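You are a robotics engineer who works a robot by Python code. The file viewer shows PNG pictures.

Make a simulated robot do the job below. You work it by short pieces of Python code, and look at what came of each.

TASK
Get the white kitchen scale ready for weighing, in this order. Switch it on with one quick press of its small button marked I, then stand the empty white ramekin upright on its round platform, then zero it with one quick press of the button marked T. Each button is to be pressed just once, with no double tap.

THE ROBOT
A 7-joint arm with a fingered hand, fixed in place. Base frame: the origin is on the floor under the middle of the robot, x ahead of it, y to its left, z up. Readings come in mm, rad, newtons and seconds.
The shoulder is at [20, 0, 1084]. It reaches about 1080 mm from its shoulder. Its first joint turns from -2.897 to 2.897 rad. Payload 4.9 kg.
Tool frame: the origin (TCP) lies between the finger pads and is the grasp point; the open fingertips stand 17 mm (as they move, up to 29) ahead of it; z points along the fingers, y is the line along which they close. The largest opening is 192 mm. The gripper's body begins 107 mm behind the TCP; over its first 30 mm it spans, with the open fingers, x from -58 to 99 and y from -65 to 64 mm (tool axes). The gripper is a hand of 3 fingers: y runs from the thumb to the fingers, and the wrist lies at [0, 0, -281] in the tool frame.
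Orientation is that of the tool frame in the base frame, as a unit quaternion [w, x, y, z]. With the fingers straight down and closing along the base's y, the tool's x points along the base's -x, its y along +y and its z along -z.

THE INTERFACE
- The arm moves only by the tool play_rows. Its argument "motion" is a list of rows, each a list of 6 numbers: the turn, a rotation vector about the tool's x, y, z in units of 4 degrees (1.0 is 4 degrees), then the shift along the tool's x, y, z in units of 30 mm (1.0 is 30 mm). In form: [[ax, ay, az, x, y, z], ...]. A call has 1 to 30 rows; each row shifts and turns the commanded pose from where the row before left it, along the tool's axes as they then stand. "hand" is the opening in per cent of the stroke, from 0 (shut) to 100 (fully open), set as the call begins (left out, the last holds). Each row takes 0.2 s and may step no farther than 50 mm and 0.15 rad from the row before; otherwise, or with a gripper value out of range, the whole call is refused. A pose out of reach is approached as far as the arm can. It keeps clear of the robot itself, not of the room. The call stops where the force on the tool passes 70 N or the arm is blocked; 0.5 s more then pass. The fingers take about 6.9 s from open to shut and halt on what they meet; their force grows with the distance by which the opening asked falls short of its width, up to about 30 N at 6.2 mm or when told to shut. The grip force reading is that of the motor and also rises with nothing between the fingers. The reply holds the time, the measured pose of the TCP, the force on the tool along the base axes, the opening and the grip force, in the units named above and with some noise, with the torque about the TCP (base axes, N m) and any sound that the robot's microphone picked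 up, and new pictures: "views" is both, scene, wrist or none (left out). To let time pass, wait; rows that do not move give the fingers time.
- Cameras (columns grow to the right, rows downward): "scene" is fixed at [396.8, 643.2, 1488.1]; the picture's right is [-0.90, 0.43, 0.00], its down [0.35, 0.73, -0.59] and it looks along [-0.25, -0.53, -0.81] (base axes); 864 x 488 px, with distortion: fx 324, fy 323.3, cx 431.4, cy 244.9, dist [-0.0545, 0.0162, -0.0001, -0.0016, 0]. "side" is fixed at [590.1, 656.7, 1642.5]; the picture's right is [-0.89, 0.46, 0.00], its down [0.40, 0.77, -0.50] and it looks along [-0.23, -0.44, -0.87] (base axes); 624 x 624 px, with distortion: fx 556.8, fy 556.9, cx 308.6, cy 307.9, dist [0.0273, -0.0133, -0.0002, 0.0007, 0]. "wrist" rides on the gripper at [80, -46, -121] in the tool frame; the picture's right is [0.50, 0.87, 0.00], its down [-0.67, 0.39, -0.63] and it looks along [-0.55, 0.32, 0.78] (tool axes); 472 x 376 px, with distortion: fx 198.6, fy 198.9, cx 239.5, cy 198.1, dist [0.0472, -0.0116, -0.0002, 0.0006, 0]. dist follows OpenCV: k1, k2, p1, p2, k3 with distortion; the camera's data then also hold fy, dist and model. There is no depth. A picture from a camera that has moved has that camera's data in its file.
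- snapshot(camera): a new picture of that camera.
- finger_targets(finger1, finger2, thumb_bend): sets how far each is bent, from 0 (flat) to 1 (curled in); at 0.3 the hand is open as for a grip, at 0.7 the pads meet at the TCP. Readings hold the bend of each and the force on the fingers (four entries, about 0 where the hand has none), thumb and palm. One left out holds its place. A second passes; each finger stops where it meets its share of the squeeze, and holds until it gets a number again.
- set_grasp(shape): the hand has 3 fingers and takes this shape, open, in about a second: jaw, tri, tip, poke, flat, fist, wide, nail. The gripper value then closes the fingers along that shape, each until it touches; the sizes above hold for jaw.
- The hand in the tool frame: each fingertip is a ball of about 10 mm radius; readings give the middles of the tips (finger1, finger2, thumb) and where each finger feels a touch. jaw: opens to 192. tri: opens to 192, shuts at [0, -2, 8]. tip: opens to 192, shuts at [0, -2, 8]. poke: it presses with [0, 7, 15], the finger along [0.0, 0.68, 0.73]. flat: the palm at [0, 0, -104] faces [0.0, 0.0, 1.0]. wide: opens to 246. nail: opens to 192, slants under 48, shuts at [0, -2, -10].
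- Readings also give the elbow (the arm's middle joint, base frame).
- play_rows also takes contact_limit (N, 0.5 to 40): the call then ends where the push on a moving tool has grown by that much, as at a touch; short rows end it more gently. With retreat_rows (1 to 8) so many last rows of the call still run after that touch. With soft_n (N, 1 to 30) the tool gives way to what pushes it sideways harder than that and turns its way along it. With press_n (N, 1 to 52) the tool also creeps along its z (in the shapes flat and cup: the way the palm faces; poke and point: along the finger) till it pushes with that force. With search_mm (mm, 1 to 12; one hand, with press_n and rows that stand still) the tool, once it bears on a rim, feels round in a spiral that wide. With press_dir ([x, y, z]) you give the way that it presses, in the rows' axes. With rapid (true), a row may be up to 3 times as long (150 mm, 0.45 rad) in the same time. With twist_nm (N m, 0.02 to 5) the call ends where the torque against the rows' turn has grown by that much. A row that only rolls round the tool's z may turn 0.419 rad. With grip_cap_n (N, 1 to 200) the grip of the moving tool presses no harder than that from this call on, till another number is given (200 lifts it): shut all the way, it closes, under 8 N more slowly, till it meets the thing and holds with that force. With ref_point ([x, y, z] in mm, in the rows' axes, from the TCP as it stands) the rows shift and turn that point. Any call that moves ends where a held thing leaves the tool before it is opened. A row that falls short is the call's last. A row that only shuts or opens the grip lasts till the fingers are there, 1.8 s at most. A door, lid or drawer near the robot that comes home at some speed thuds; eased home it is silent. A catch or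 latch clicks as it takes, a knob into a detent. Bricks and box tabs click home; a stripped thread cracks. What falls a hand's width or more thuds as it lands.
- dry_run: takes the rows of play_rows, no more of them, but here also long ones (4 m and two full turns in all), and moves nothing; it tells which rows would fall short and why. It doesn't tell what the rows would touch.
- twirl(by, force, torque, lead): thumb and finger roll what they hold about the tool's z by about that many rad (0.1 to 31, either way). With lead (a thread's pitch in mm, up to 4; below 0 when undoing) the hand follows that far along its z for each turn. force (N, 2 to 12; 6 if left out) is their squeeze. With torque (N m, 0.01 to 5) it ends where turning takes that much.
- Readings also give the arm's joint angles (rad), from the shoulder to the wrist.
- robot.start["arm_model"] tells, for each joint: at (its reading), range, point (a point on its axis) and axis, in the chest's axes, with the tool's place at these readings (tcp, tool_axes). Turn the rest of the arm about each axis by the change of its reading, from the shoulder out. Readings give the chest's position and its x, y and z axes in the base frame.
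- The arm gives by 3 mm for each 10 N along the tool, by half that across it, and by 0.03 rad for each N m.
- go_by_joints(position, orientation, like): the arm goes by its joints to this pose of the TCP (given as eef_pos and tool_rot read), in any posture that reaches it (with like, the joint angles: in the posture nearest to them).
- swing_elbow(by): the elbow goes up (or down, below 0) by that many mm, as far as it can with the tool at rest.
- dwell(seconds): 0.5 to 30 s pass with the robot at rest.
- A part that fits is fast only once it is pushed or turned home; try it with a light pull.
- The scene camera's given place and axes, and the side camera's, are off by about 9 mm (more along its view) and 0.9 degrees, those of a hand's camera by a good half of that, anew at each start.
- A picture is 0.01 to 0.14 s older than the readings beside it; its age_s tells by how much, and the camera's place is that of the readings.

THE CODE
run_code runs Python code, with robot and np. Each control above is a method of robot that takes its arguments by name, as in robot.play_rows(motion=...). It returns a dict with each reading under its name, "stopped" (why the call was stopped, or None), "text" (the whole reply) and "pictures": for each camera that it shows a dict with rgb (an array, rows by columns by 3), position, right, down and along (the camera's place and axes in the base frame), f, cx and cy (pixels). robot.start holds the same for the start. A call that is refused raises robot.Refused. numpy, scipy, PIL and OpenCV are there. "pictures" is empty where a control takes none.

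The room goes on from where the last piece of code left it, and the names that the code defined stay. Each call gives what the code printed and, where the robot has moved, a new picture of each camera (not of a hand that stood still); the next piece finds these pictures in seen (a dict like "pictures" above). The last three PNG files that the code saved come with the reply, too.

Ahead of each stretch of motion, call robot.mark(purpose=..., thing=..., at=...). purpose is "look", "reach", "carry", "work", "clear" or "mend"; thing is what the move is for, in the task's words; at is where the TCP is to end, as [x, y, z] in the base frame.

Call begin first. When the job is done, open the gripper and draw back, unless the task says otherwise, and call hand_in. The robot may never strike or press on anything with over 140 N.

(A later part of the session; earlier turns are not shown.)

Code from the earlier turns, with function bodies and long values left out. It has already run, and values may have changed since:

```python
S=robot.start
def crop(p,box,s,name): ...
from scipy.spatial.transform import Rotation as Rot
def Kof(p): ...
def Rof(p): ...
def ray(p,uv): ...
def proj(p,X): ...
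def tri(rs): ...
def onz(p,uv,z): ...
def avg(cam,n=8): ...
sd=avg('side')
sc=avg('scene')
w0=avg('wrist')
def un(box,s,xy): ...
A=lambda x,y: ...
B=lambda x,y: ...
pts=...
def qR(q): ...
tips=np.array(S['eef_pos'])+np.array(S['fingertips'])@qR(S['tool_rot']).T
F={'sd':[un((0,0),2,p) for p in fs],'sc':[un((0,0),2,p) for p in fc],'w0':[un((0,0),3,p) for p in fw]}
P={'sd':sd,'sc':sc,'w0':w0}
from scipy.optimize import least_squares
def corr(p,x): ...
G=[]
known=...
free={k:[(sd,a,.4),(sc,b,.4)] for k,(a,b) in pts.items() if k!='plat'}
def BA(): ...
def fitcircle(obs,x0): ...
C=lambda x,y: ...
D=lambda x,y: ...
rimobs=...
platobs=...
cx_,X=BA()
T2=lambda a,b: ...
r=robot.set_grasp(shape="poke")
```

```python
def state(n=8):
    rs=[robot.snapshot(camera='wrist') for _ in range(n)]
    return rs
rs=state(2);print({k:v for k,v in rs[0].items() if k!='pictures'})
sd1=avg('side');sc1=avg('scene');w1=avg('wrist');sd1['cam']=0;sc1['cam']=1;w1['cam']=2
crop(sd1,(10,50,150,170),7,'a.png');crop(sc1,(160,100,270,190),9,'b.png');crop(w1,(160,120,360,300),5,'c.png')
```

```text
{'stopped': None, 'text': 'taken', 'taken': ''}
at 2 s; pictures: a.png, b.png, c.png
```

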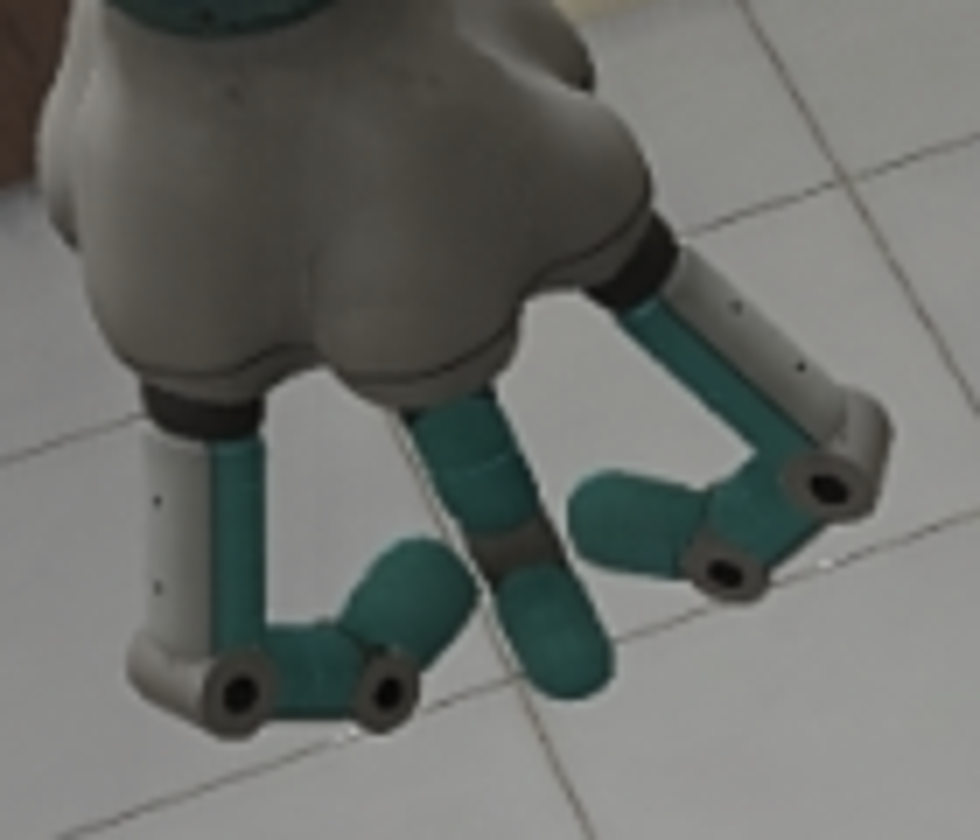

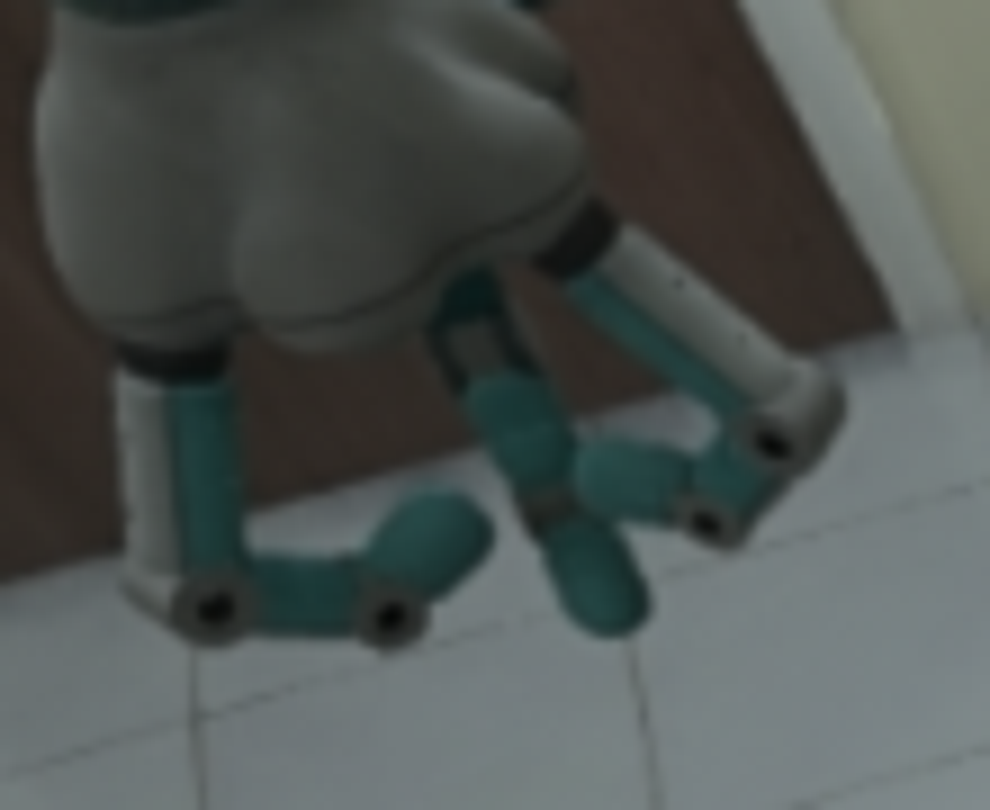

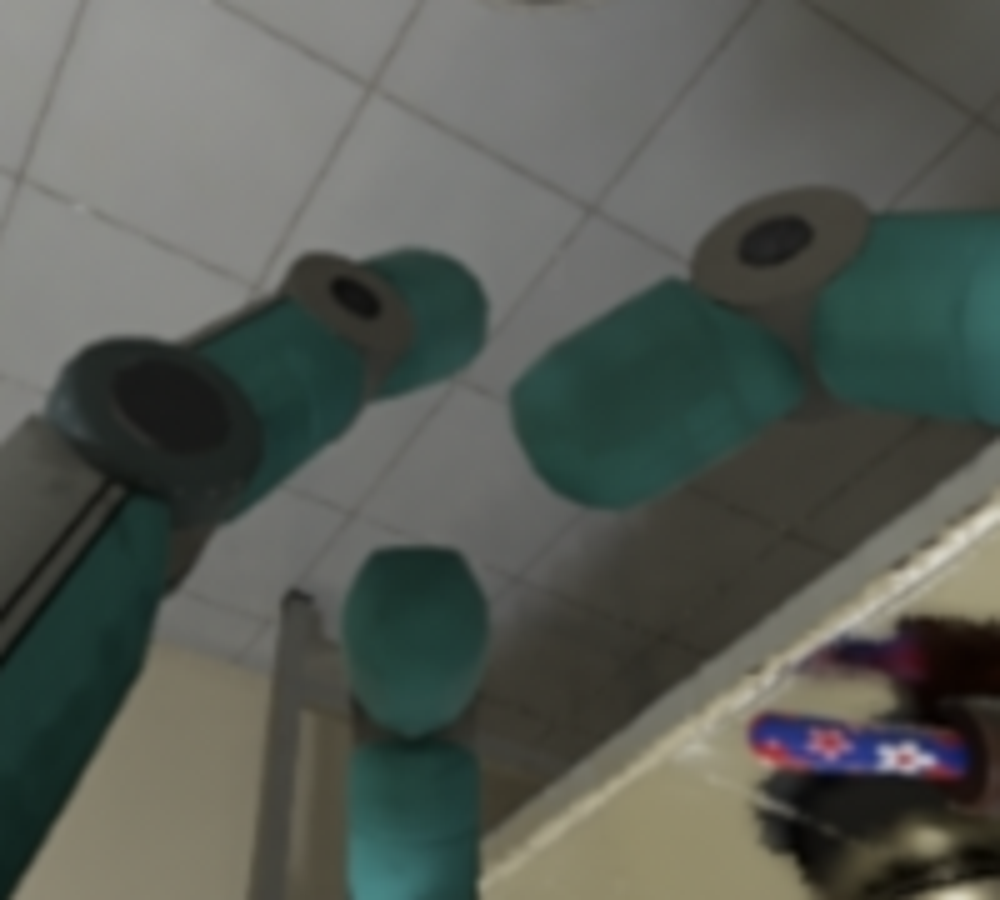

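```python
def tipsof(r): return np.array(r['eef_pos'])+np.array(r['fingertips'])@qR(r['tool_rot']).T
t1=np.array(r['eef_pos'])+np.array([[22.7,13,-37.5],[-22.7,13,-37.5],[0,1,7.2]])@qR(r['tool_rot']).T
known+=[(sd1,t1[2],un((10,50),7,(566,652)),.8),(sd1,t1[0],un((10,50),7,(614,519)),.8),(sd1,t1[1],un((10,50),7,(428,586)),.8),
(sc1,t1[2],un((160,100),9,(606,594)),.7),(sc1,t1[0],un((160,100),9,(617,478)),.7),(sc1,t1[1],un((160,100),9,(448,535)),.7),
(w1,t1[2],un((160,120),5,(420,314)),1),(w1,t1[0],un((160,120),5,(606,413)),1.5),(w1,t1[1],un((160,120),5,(415,618)),1.5)]
cx_,X=BA()
R0=np.diag([-1.,1,-1])
def Ryaw(d): return Rot.from_euler('z',d,degrees=True).as_matrix()@R0
def rows_from(p,R,poses):
    rows=[]
    for q,Q in poses:
        rv=Rot.from_matrix(R.T@Q).as_rotvec()
        rows.append(np.r_[np.degrees(rv)/4,R.T@(np.array(q)-p)/30].tolist());p,R=np.array(q,float),Q
    return rows
def path(r,ctrl,R1,n,ease=True):
    from scipy.special import comb
    p0=np.array(r['eef_pos']);Ra=qR(r['tool_rot'])
    Cp=np.array([p0]+list(ctrl),float);m=len(Cp)-1
    t=np.linspace(0,1,600);cur=sum(comb(m,i)*(t**i*(1-t)**(m-i))[:,None]*Cp[i] for i in range(m+1))
    L=np.r_[0,np.cumsum(np.linalg.norm(np.diff(cur,axis=0),axis=1))]
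    u=np.arange(1,n+1)/n;s=(1-np.cos(np.pi*u))/2 if ease else u
    rv=Rot.from_matrix(Ra.T@R1).as_rotvec()
    poses=[(np.array([np.interp(a*L[-1],L,cur[:,k]) for k in range(3)]),Ra@Rot.from_rotvec(rv*a).as_matrix()) for a in s]
    return rows_from(p0,Ra,poses)
Rp=Ryaw(30)
rows=path(r,[[530,300,960],[508,366,860]],Rp,19)
print(np.abs(np.array(rows)).max(0));print(robot.dry_run(motion=rows)['text'])
```

```text
cam 0 [-2.82  2.85 -1.81] [-0.62  0.35  0.6 ]
cam 1 [-5.7   1.5   8.49] [-0.79 -0.02  0.3 ]
cam 2 [-1.22  4.19 -2.83] [ 0.11  0.11 -0.25]
grid [-20.49  15.9  310.02   0.  ] rms 1.3200450500220566 max 8.844724633144097 30 232
T [534.91 368.81 790.14] [1.76 2.51 5.17]
I [507.47 369.43 791.47] [1.76 2.57 5.33]
d1 [483.32 360.42 789.29] [1.75 2.67 5.52]
d2 [425.81 360.55 789.04] [1.88 2.85 5.98]
d3 [425.65 386.45 789.32] [1.95 2.74 5.98]
d4 [483.16 386.73 787.9 ] [1.83 2.58 5.56]
screw [ 226.57 -220.65  289.04] [ 5.65 15.56 23.03]
flower [795.1  298.08 798.14] [1.97 2.12 2.23]
j1 [ 516.55  -76.44 1022.2 ] [0.74 4.09 3.15]
j2 [504.15 -67.33 985.91] [0.77 4.2  3.47]
j3 [ 655.46  -75.67 1022.6 ] [1.01 3.66 2.83]
j4 [668.23 -69.12 983.51] [1.08 3.7  3.06]
[0.   0.   0.62 0.24 1.42 0.44]
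every row is in reach
fingertips at the last pose, as now bent (base frame): [[480.0, 365.0, 897.0], [520.0, 388.0, 898.0], [506.0, 366.0, 853.0]]
at 2 s; pictures: scene, wrist, side
```

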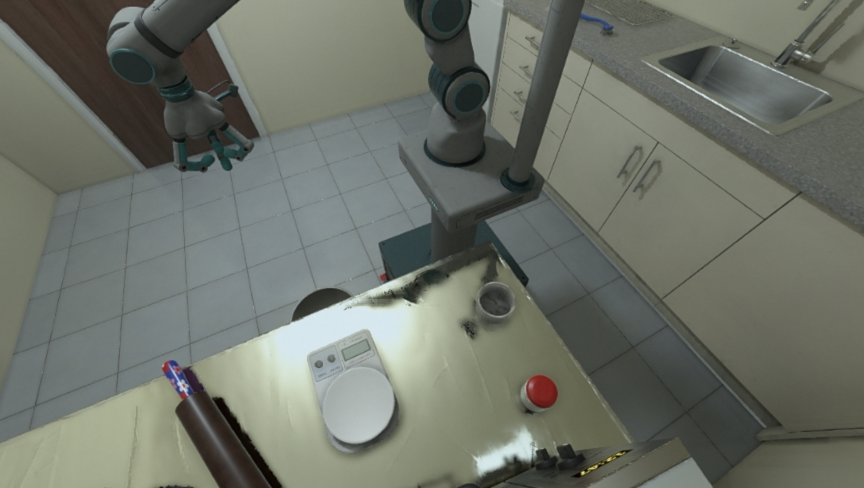

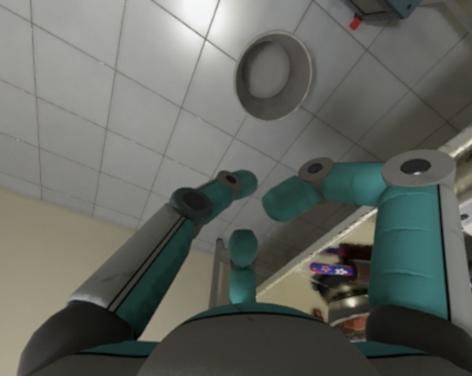

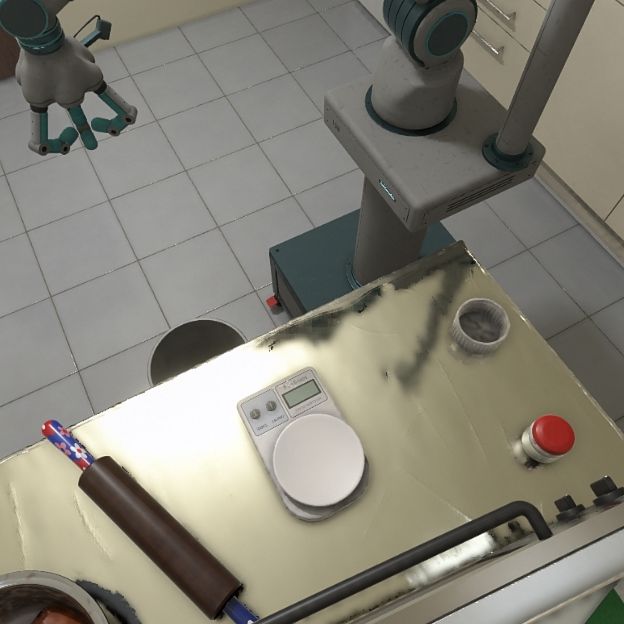

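```python
robot.mark(purpose="reach",thing="button marked I",at=[508,366,860])
r=robot.play_rows(motion=rows);print(r['text'])
def look():
    a,b,c=avg('side'),avg('scene'),avg('wrist');a['cam']=0;b['cam']=1;c['cam']=2;return a,b,c
sd2,sc2,w2=look();r2=r
for p in(sd2,sc2,w2): print(proj(corr(p,cx_),[X['I'],X['T']]),proj(corr(p,cx_),tipsof(r)))
crop(w2,(170,60,340,230),6,'a.png');crop(sc2,(260,280,420,460),6,'b.png');crop(sd2,(170,300,390,540),4,'c.png')
```

```text
time: 5.7
eef_pos: [505.5, 366.0, 860.8]
tool_rot: [0.001, -0.258, 0.966, -0.001]
force: [-0.4, 0.4, -0.7]
torque: [0.01, 0.01, 0.0]
opening: 0.0
gripper_force: 0.1
shape: poke
bend: [0.76, 0.77, 0.91]
finger forces: [0.1, 0.1, 0.0, 0.0, 0.1, 0.0]
fingertips: [[25.0, 14.5, -38.7], [-23.7, 13.9, -38.7], [0.5, -0.2, 8.6]]
joint angles: [-0.757, 0.473, 0.284, 1.417, -0.002, 0.963, -1.333]
elbow: [188.7, 164.4, 1347.8]
joints allow a turn about the tool's z of: [4.363, -1.571]
chest position: [-0.1, -1.4, 1084.0]
chest axes: [[1.0, 0.0, -0.0001], [0.0, 1.0, -0.0001], [0.0001, 0.0001, 1.0]]
[[270.58 405.4 ]
 [254.91 413.24]] [[284.41 368.69]
 [265.11 395.83]
 [268.4  389.05]]
[[331.   357.88]
 [318.43 363.44]] [[331.53 332.43]
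 [312.35 353.8 ]
 [323.53 346.72]]
[[242.21 150.9 ]
 [220.21 161.39]] [[287.59 205.39]
 [243.16 249.98]
 [242.8  179.52]]
at 6 s; pictures: scene, wrist, side, a.png, b.png, c.png
```

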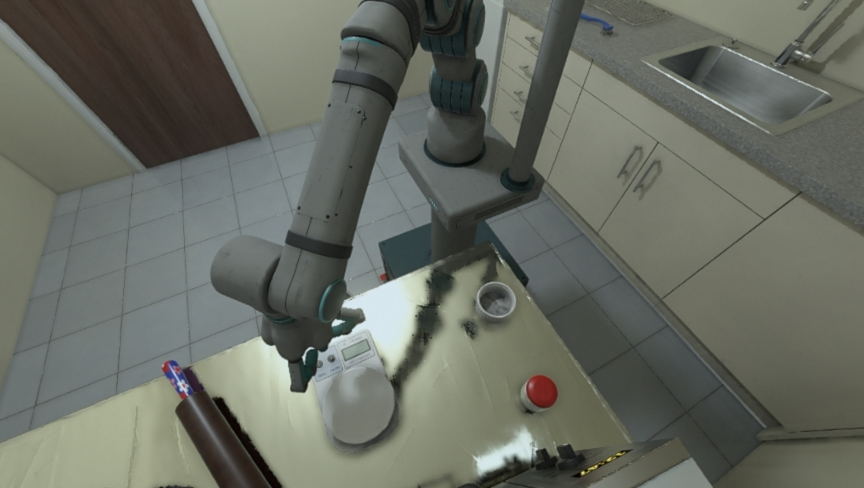

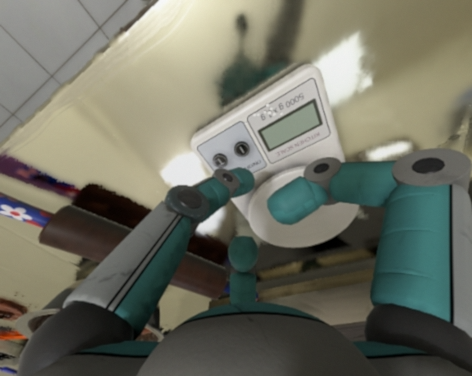

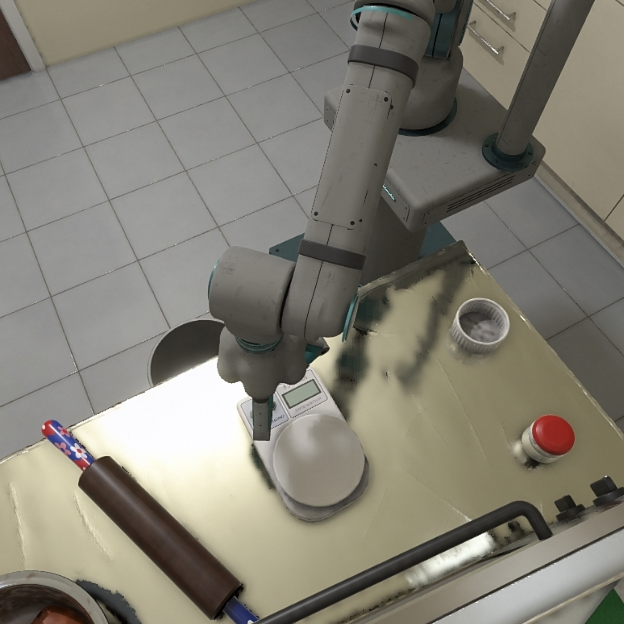

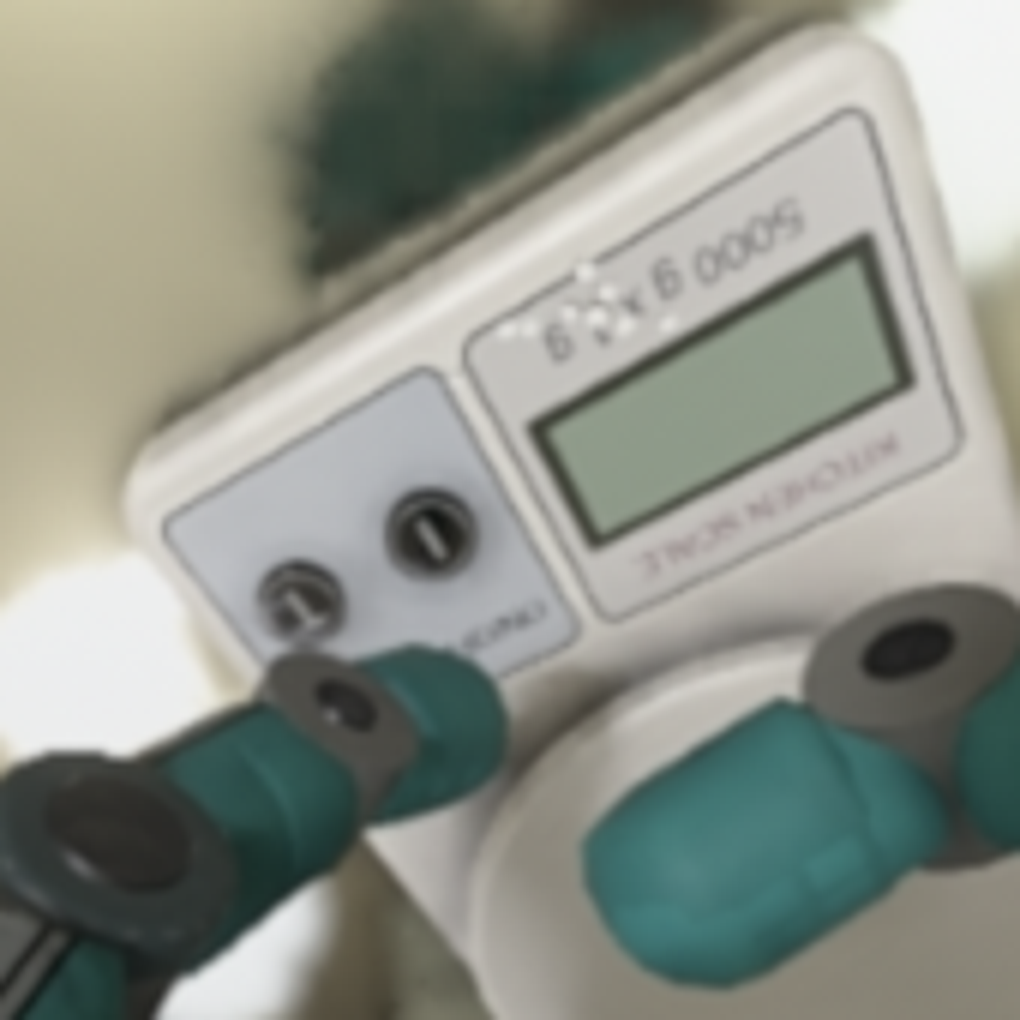

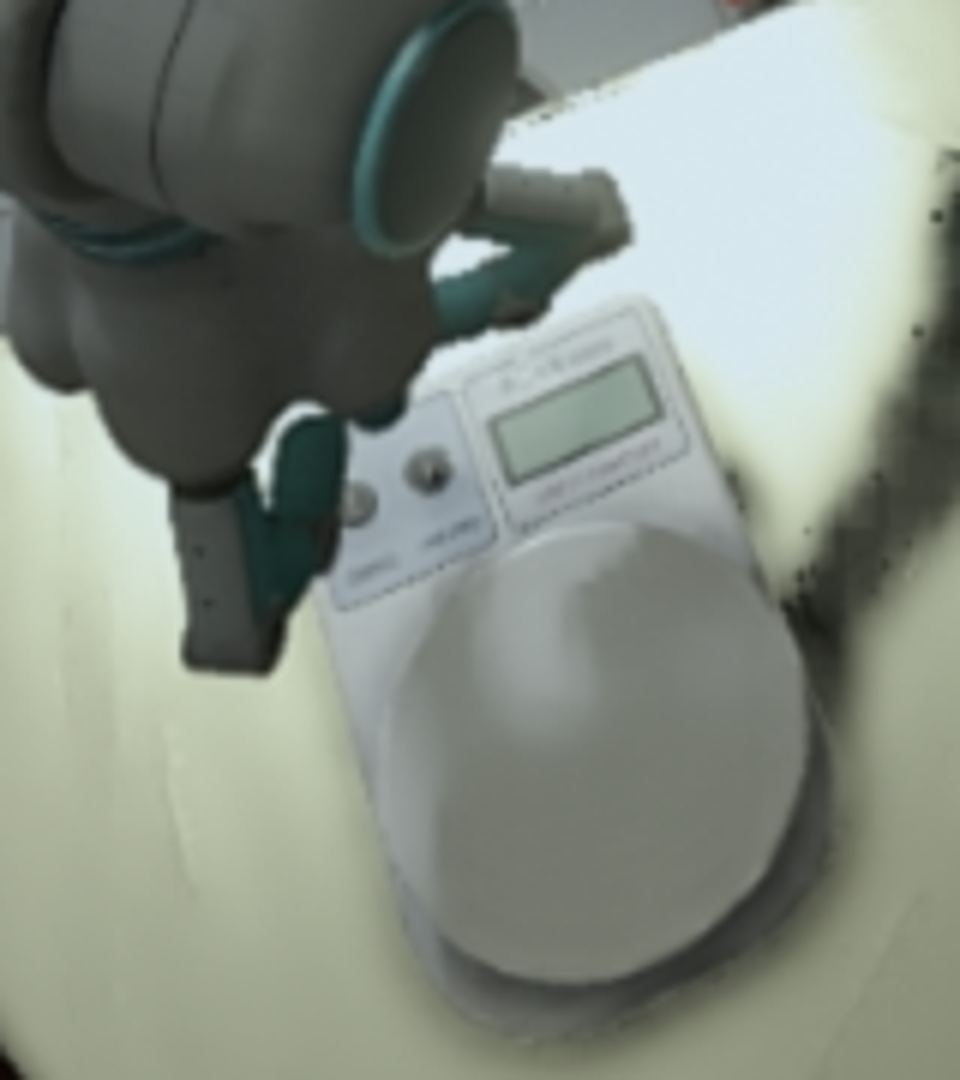

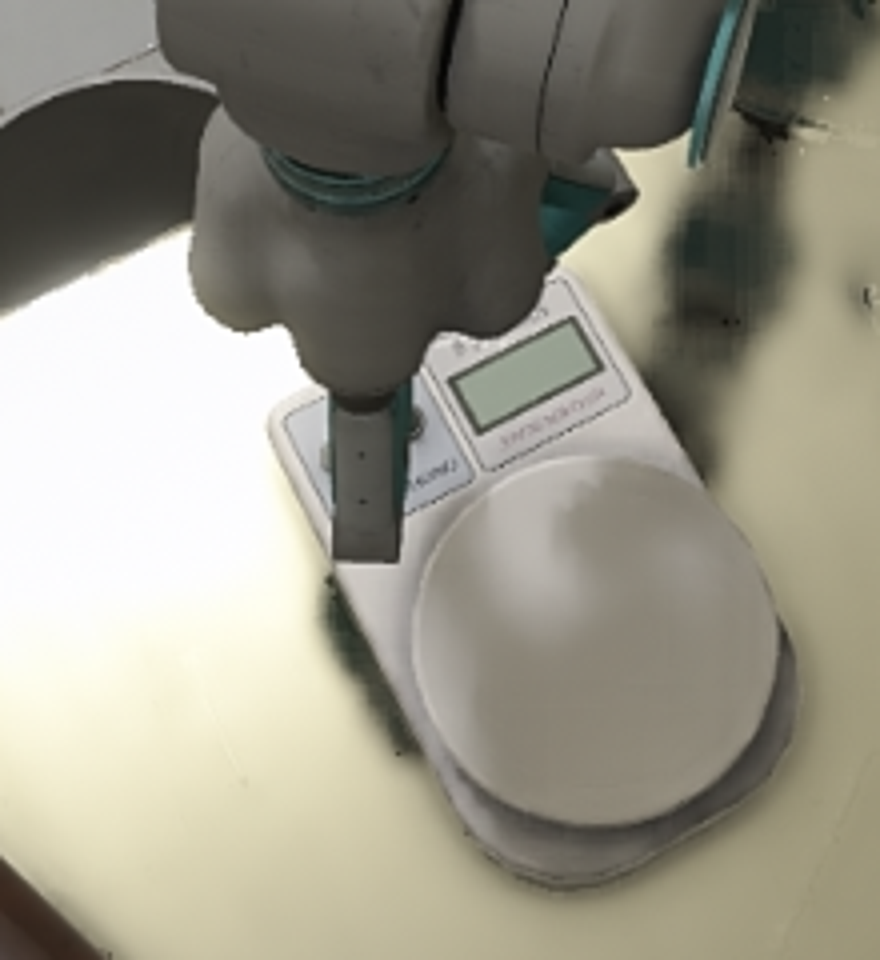

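```python
W=lambda x,y:un((170,60),6,(x,y))
for k,uv in {'I':(432,538),'T':(301,608),'d1':(527,423),'d2':(868,232),'d3':(915,385),'d4':(594,554)}.items(): free[k].append((w2,W(*uv),.4))
t2=np.array(r['eef_pos'])+np.array([[24,14,-38.5],[-24,14,-38.5],[0,0.3,8]])@qR(r['tool_rot']).T
known+=[(w2,t2[2],W(425,727),1),(sc2,t2[1],un((260,280),6,(313,447)),.8),(sc2,t2[2],un((260,280),6,(376,399)),.8)]
cx_,X=BA()
print('rim',fitcircle(rimobs,[130,350,800,45]));print('plat',fitcircle(platobs,[476,474,800,70]))
print(w2['position'],np.array(r['eef_pos'])+qR(r['tool_rot'])@[80,-46,-121])
crop(w2,(0,0,472,376),3,'a.png');crop(sd2,(430,275,530,375),8,'b.png')
```

```text
cam 0 [-3.55  3.89 -3.41] [-0.61  0.4   0.66]
cam 1 [-5.05  2.38  7.06] [-0.78  0.    0.34]
cam 2 [-0.65  4.07 -3.88] [ 0.08  0.09 -0.2 ]
grid [-21.08  17.41 310.22   0.  ] rms 1.2933043112609703 max 8.81651680892071 30 250
T [535.41 369.02 787.83] [0.61 0.67 1.35]
I [507.62 369.13 787.49] [0.57 0.68 1.4 ]
d1 [483.68 360.01 785.4 ] [0.53 0.66 1.5 ]
d2 [425.84 360.22 785.03] [0.62 0.69 1.53]
d3 [425.8  386.4  785.66] [0.62 0.76 1.39]
d4 [483.68 387.17 785.99] [0.56 0.74 1.38]
screw [ 225.42 -221.4   286.4 ] [ 5.6  15.34 22.81]
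flower [795.57 298.92 798.52] [1.41 1.56 2.2 ]
j1 [ 516.52  -77.62 1021.12] [0.69 3.64 2.8 ]
j2 [504.08 -68.52 984.66] [0.7  3.73 3.1 ]
j3 [ 655.87  -76.81 1021.65] [0.92 3.26 2.5 ]
j4 [668.69 -70.27 982.43] [0.98 3.29 2.73]
rim (array([128.73, 412.63, 810.06,  44.31]), np.float64(2.260676239644944))
plat (array([482.42, 480.89, 800.33,  69.41]), np.float64(0.8515525997837727))
[460.9 286.6 981. ] [458.79 286.41 981.8 ]
at 6 s; pictures: a.png, b.png
```

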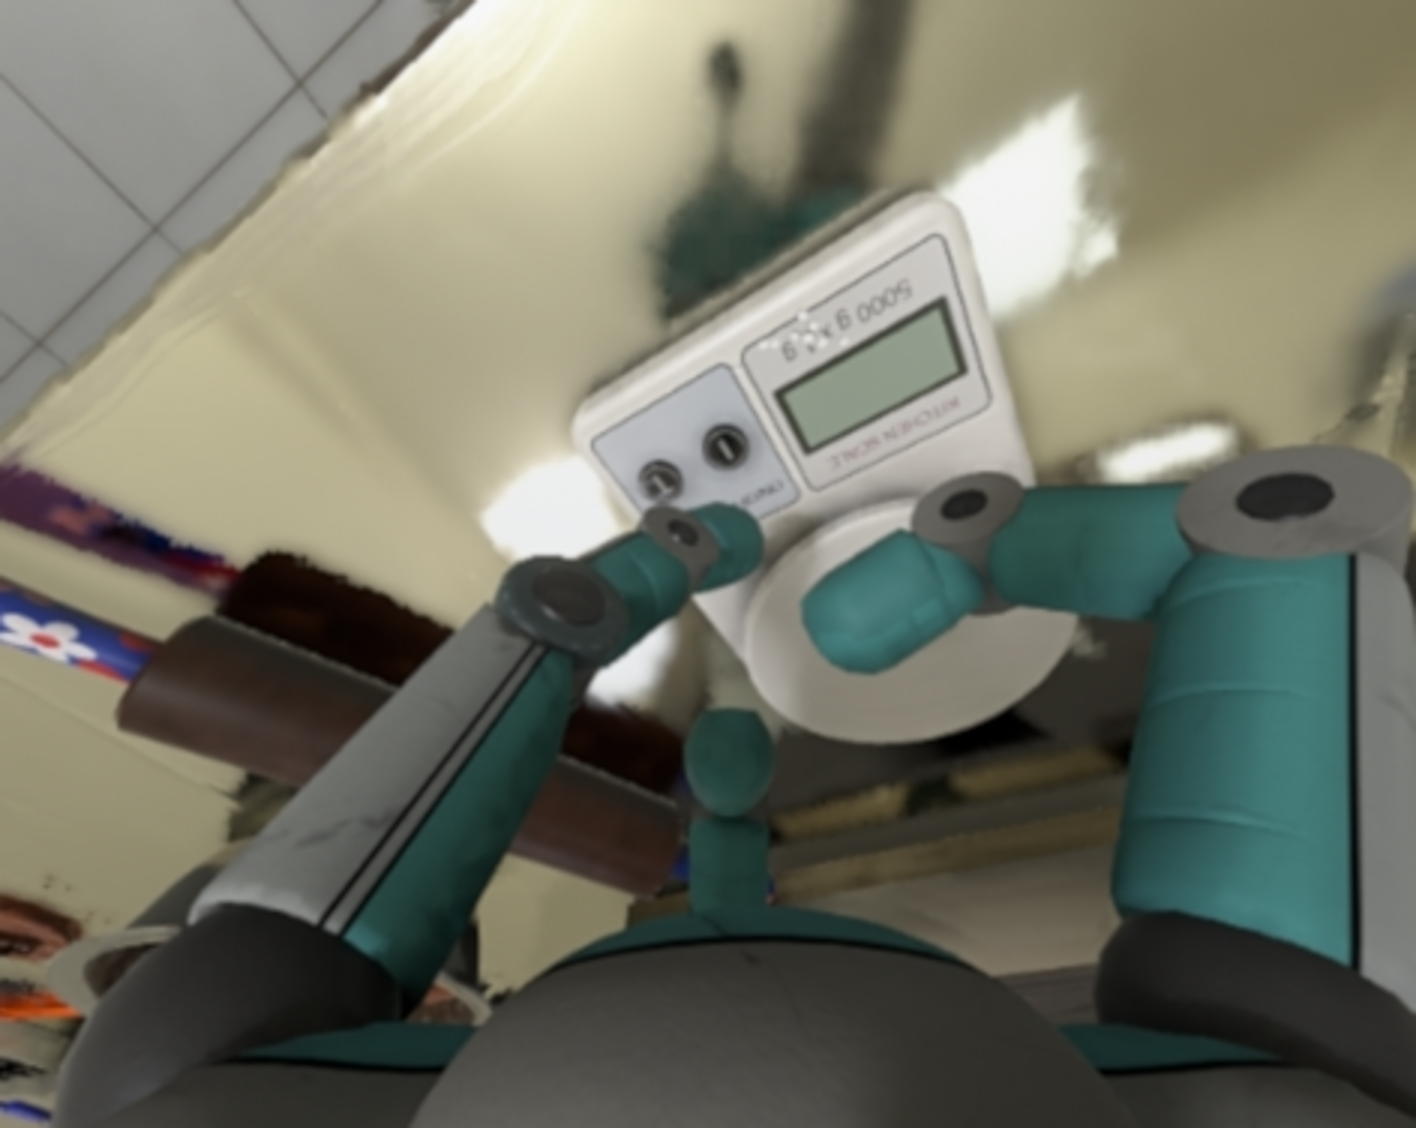

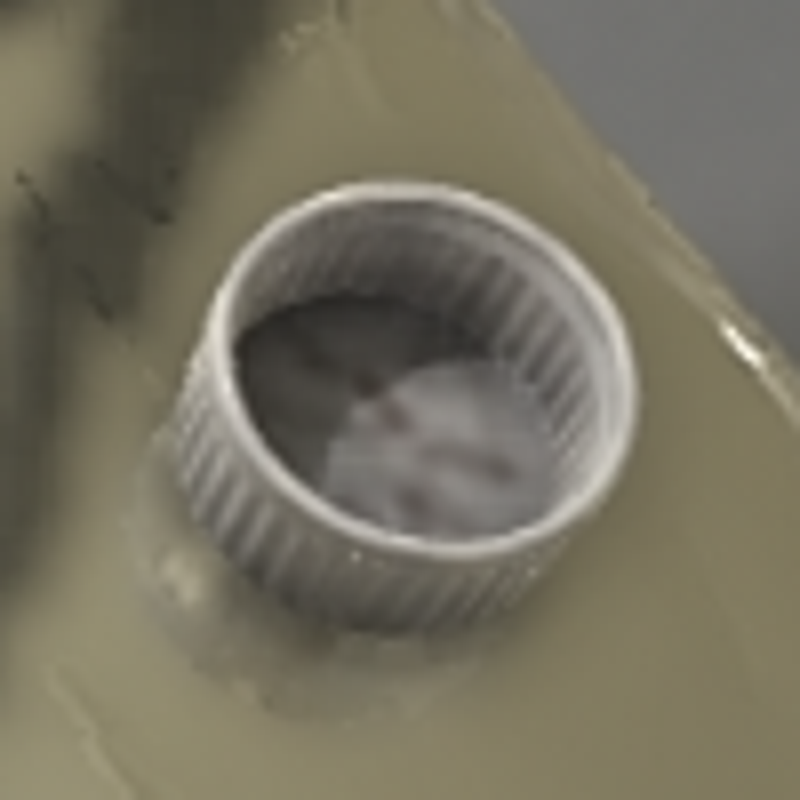

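```python
Rc_t=qR(S['tool_rot']).T@Rof(S['pictures']['wrist']);pc_t=qR(S['tool_rot']).T@(S['pictures']['wrist']['position']-np.array(S['eef_pos']))
print(pc_t,Rc_t)
def cur(w=None):
    w=w or avg('wrist',4)
    Rr=Rot.from_matrix(Rof(w)@Rc_t.T);q=Rr.as_quat()
    return {'eef_pos':w['position']-Rr.as_matrix()@pc_t,'tool_rot':[q[3],q[0],q[1],q[2]]}
c=cur();print(c)
robot.mark(purpose="reach",thing="button marked I",at=[507.8,368.7,815])
r=robot.play_rows(motion=path(c,[[507.8,368.7,815]],qR(c['tool_rot']),5));print(r['text'])
sd3,sc3,w3=look();print(cur(w3))
print(proj(corr(w3,cx_),[X[k] for k in('I','T','d1','d2','d3','d4')]))
crop(w3,(180,60,350,230),6,'a.png');crop(sc3,(280,300,400,420),8,'b.png')
```

```text
[  79.6   -47.76 -121.2 ] [[ 0.5  -0.67 -0.55]
 [ 0.87  0.39  0.32]
 [ 0.   -0.63  0.77]]
{'eef_pos': array([506.34, 367.29, 859.63]), 'tool_rot': [np.float64(8.518607152524576e-05), np.float64(-0.25718703600313825), np.float64(0.9663606677253807), np.float64(-0.0013715424201213358)]}
time: 7.2
eef_pos: [506.9, 366.1, 815.9]
tool_rot: [0.001, -0.258, 0.966, 0.0]
force: [-0.1, 0.3, -0.3]
torque: [-0.05, 0.01, 0.0]
opening: 0.0
gripper_force: 0.1
shape: poke
bend: [0.76, 0.77, 0.91]
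finger forces: [0.0, 0.1, 0.0, 0.0, 0.1, 0.0]
fingertips: [[25.0, 14.5, -38.7], [-23.7, 13.9, -38.7], [0.5, -0.2, 8.6]]
joint angles: [-0.757, 0.529, 0.316, 1.403, 0.0, 0.89, -1.333]
elbow: [204.7, 170.4, 1330.7]
joints allow a turn about the tool's z of: [4.363, -1.571]
chest position: [-0.1, -1.4, 1084.0]
chest axes: [[1.0, 0.0, -0.0001], [0.0, 1.0, -0.0001], [0.0001, 0.0001, 1.0]]
{'eef_pos': array([506.31, 368.12, 815.24]), 'tool_rot': [np.float64(0.0006170751418922617), np.float64(-0.25686694045118524), np.float64(0.966446490864792), np.float64(0.0004176321898886846)]}
[[241.04 170.33]
 [215.37 183.11]
 [260.37 148.62]
 [330.85 111.76]
 [339.04 141.37]
 [273.49 172.94]]
at 7 s; pictures: scene, wrist, side, a.png, b.png
```

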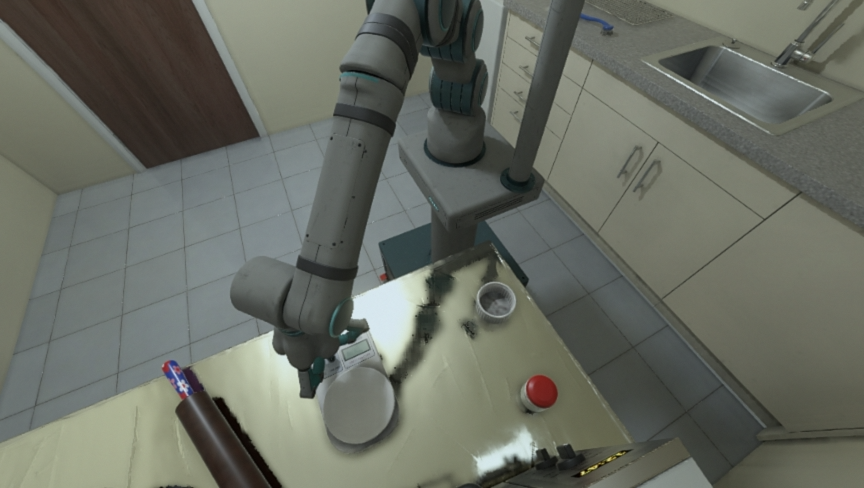

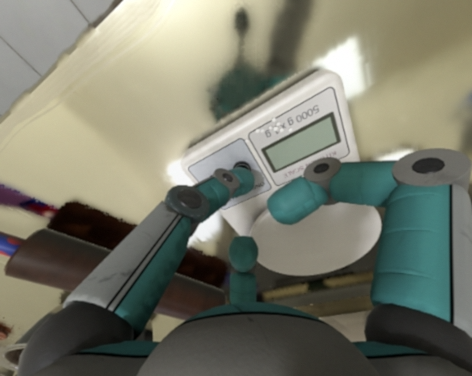

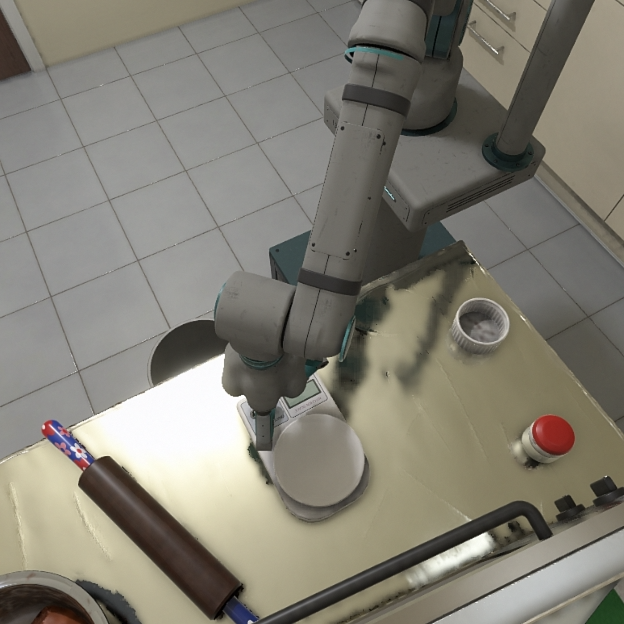

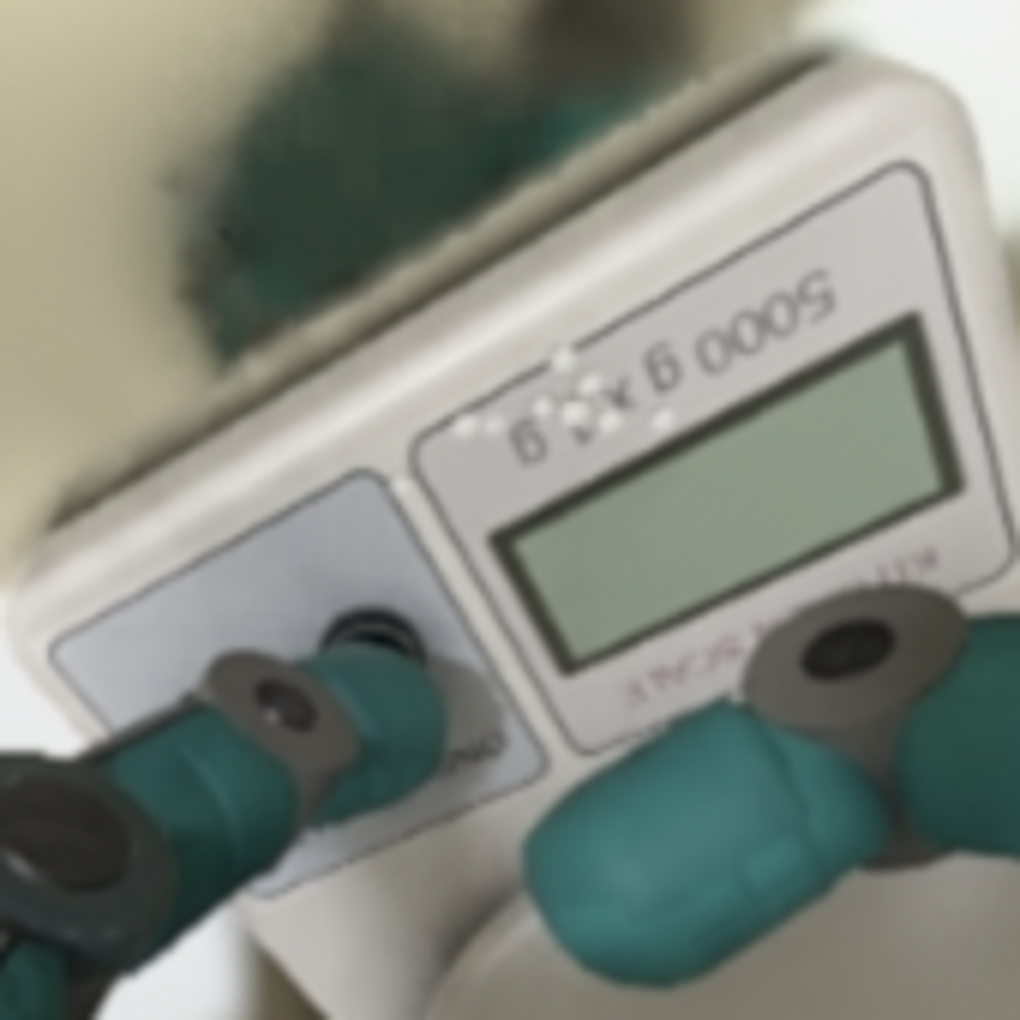

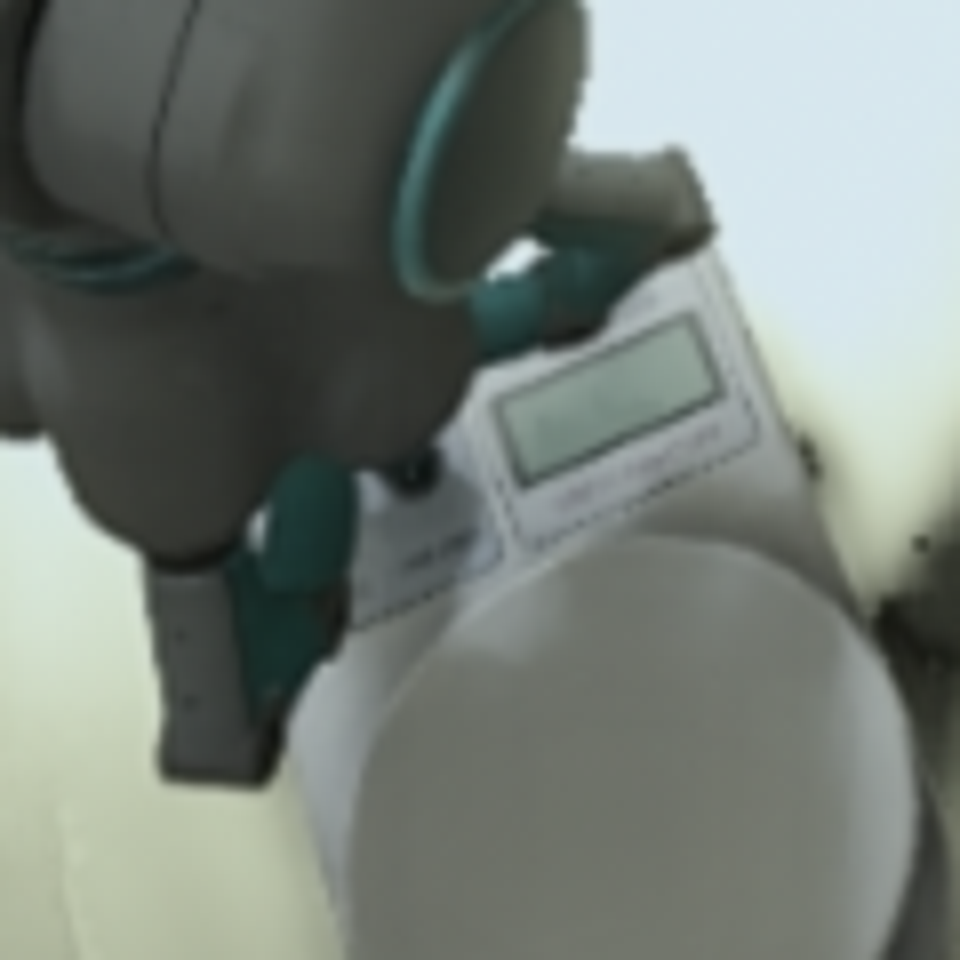

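```python
W3=lambda x,y:un((180,60),6,(x,y))
for k,uv in {'d1':(488,535),'d2':(920,310),'d3':(966,488),'d4':(566,680)}.items(): free[k].append((w3,W3(*uv),.5))
free['I'].append((w3,W3(375,662),1))
free['s1']=[(w2,W(586,270),.4),(w3,W3(563,358),.4)]
free['s2']=[(w2,W(668,324),.4),(w3,W3(663,420),.4)]
cx_,X=BA()
c=cur(w3);Rr=qR(c['tool_rot'])
print('I in tool',Rr.T@(X['I']-c['eef_pos']),'base',X['I']-c['eef_pos'])
wc=corr(w3,cx_)
print('tip by wrist ray',onz(wc,W3(365,727),c['eef_pos'][2]-8), 'by reading',tipsof(r)[2])
```

```text
cam 0 [-3.95  3.33 -2.81] [-0.62  0.43  0.63]
cam 1 [-5.49  1.91  7.48] [-0.79  0.02  0.31]
cam 2 [-0.83  4.31 -3.28] [ 0.14  0.14 -0.19]
grid [-21.78  17.39 310.07   0.  ] rms 1.2767762839201506 max 8.827215792775746 30 268
T [535.13 368.88 788.53] [0.6  0.66 1.31]
I [507.35 369.   788.16] [0.55 0.66 1.3 ]
d1 [483.51 359.95 786.37] [0.5  0.65 1.31]
d2 [425.63 360.13 786.24] [0.61 0.68 1.37]
d3 [425.61 386.2  786.5 ] [0.6  0.74 1.22]
d4 [483.52 386.97 786.69] [0.52 0.73 1.2 ]
screw [ 225.5  -220.51  287.89] [ 5.59 15.3  22.76]
flower [795.22 298.64 798.38] [1.4  1.54 2.2 ]
j1 [ 516.5   -77.43 1021.26] [0.69 3.63 2.8 ]
j2 [504.05 -68.31 984.85] [0.7  3.73 3.1 ]
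j3 [ 655.7   -76.56 1021.74] [0.92 3.26 2.5 ]
j4 [668.48 -70.   982.56] [0.98 3.29 2.73]
s1 [464.98 343.07 787.06] [0.5  2.1  6.21]
s2 [456.97 356.68 787.27] [0.54 2.32 5.55]
I in tool [-1.31  0.24 27.07] base [  1.04   0.88 -27.07]
tip by wrist ray [507.14 367.09 807.24] by reading [506.58 365.68 807.3 ]
at 7 s; pictures: none, as the robot has not moved
```

```python
def press(dxy,gap,lim=4.5):
    Rr=qR(cur()['tool_rot'])
    a=(gap-3)/2
    st=[[dxy[0]/2,dxy[1]/2,-a]]*2+[[0,0,-1.6]]*7+[[0,0,15],[0,0,28],[0,0,20]]
    rows=[[0,0,0]+(Rr.T@np.array(s)/30).tolist() for s in st]
    return robot.play_rows(motion=rows,contact_limit=lim,retreat_rows=3)
robot.mark(purpose="work",thing="button marked I",at=[507.4,368.8,804])
r=press([0.5,1.5],9);print(r['text'])
sd4,sc4,w4=look();print(cur(w4))
crop(w4,(180,60,350,230),5,'a.png')
```

```text
time: 10.3
eef_pos: [507.9, 368.6, 867.9]
tool_rot: [0.002, -0.258, 0.966, 0.0]
force: [0.4, -0.3, -0.3]
torque: [0.02, 0.01, -0.02]
opening: 0.0
gripper_force: 0.0
shape: poke
bend: [0.76, 0.77, 0.9]
finger forces: [0.0, 0.0, 0.1, 0.0, 0.1, 0.0]
fingertips: [[25.0, 14.5, -38.7], [-23.7, 13.9, -38.7], [0.5, -0.2, 8.6]]
joint angles: [-0.759, 0.469, 0.284, 1.405, -0.002, 0.979, -1.332]
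elbow: [189.9, 159.3, 1348.3]
joints allow a turn about the tool's z of: [4.363, -1.571]
a touch in row 8; it went on from row 10
chest position: [-0.1, -1.4, 1084.0]
chest axes: [[1.0, 0.0, -0.0001], [0.0, 1.0, -0.0001], [0.0001, 0.0001, 1.0]]
heard: click
{'eef_pos': array([507.73, 370.97, 868.18]), 'tool_rot': [np.float64(0.0013556955659131894), np.float64(-0.2570436286189583), np.float64(0.9663985281228369), np.float64(0.0007873486813938156)]}
at 10 s; pictures: scene, wrist, side, a.png
```

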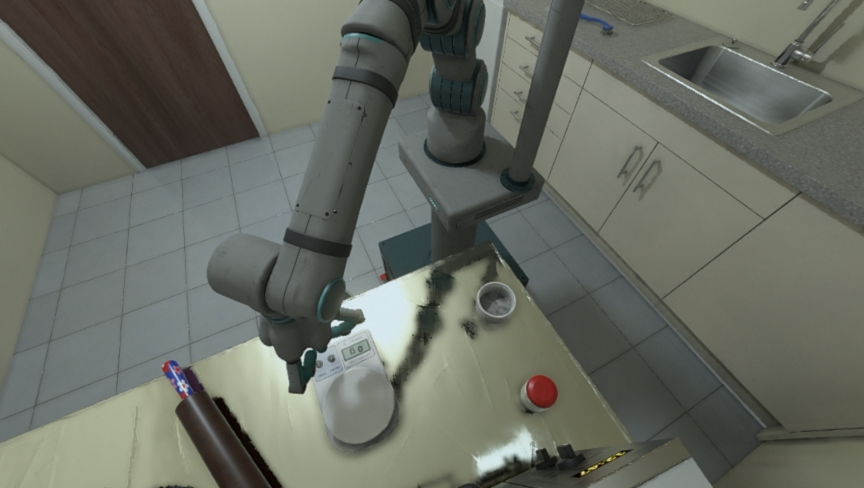

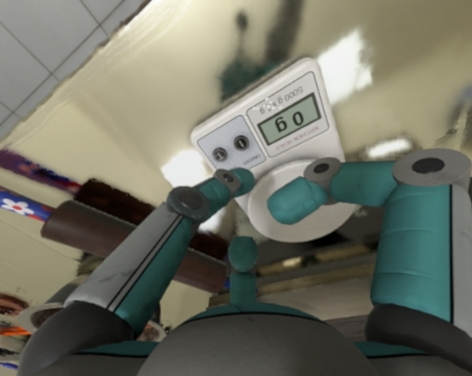

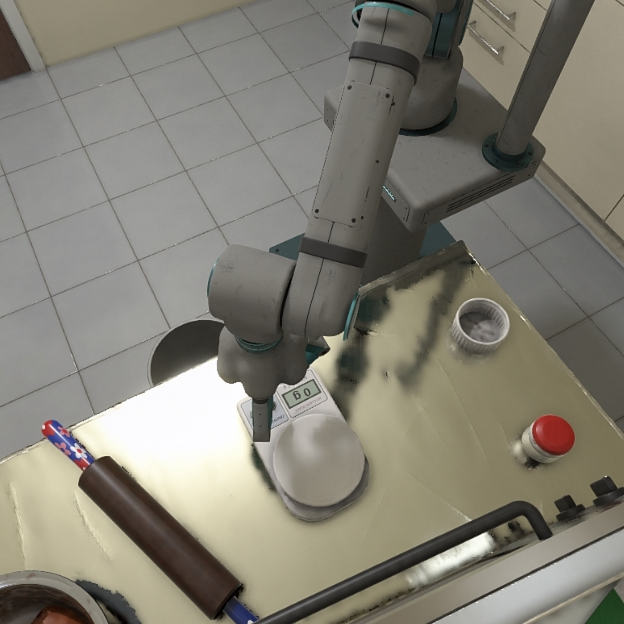

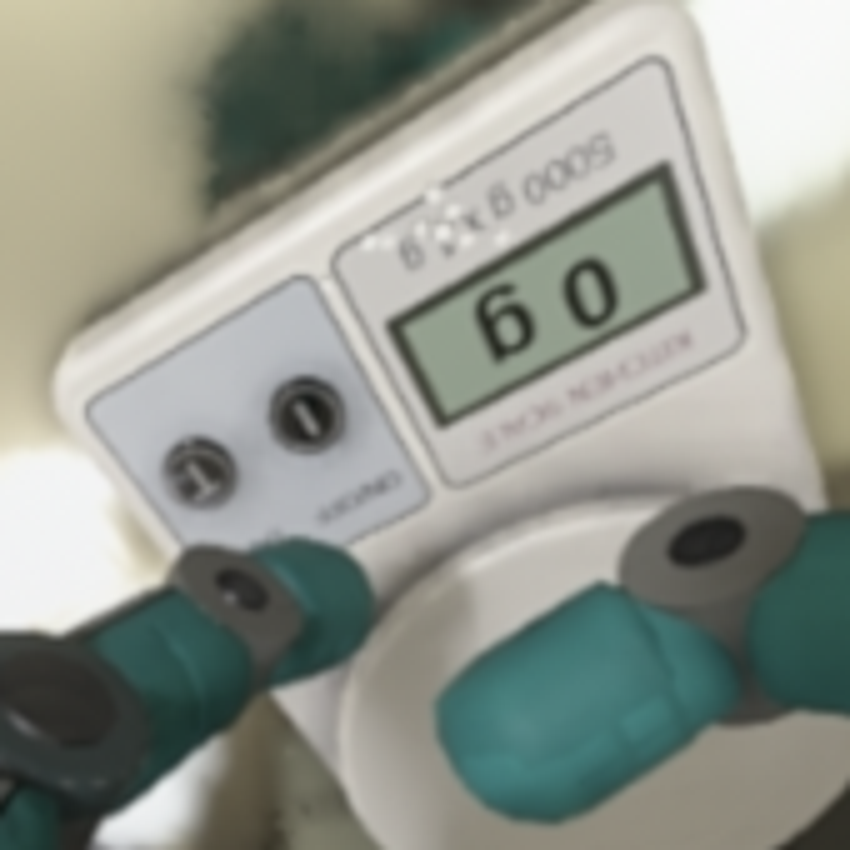

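```python
U=lambda x,y:un((0,0),2,(x,y))
edges=[(sd,U(1106,0),1),(sd,U(1187,0),-1),(sd,U(995,275),1),(sd,U(1058,285),-1),(sc,U(1104,0),1),(sc,U(1168,0),-1),(sc,U(1019,335),1),(sc,U(1061,348),-1)]
def res(c):
    o_=[]
    for p,uv,s in edges:
        o,d=ray(corr(p,cx_),uv);d2=d[:2]/np.linalg.norm(d[:2]);v=c[:2]-o[:2]
        o_.append((d2[0]*v[1]-d2[1]*v[0])+s*c[2])
    return o_
o=least_squares(res,[-64,180,25]);print('mast',o.x,o.fun)
crop(sd4,(430,275,530,375),10,'a.png');crop(sc4,(460,265,530,335),14,'b.png');crop(sc4,(320,0,600,210),4,'c.png')
```

```text
mast [-60.26 187.48  25.29] [ 0.58 -1.52 -0.37  1.16  1.47 -0.78 -1.69  1.13]
at 10 s; pictures: a.png, b.png, c.png
```

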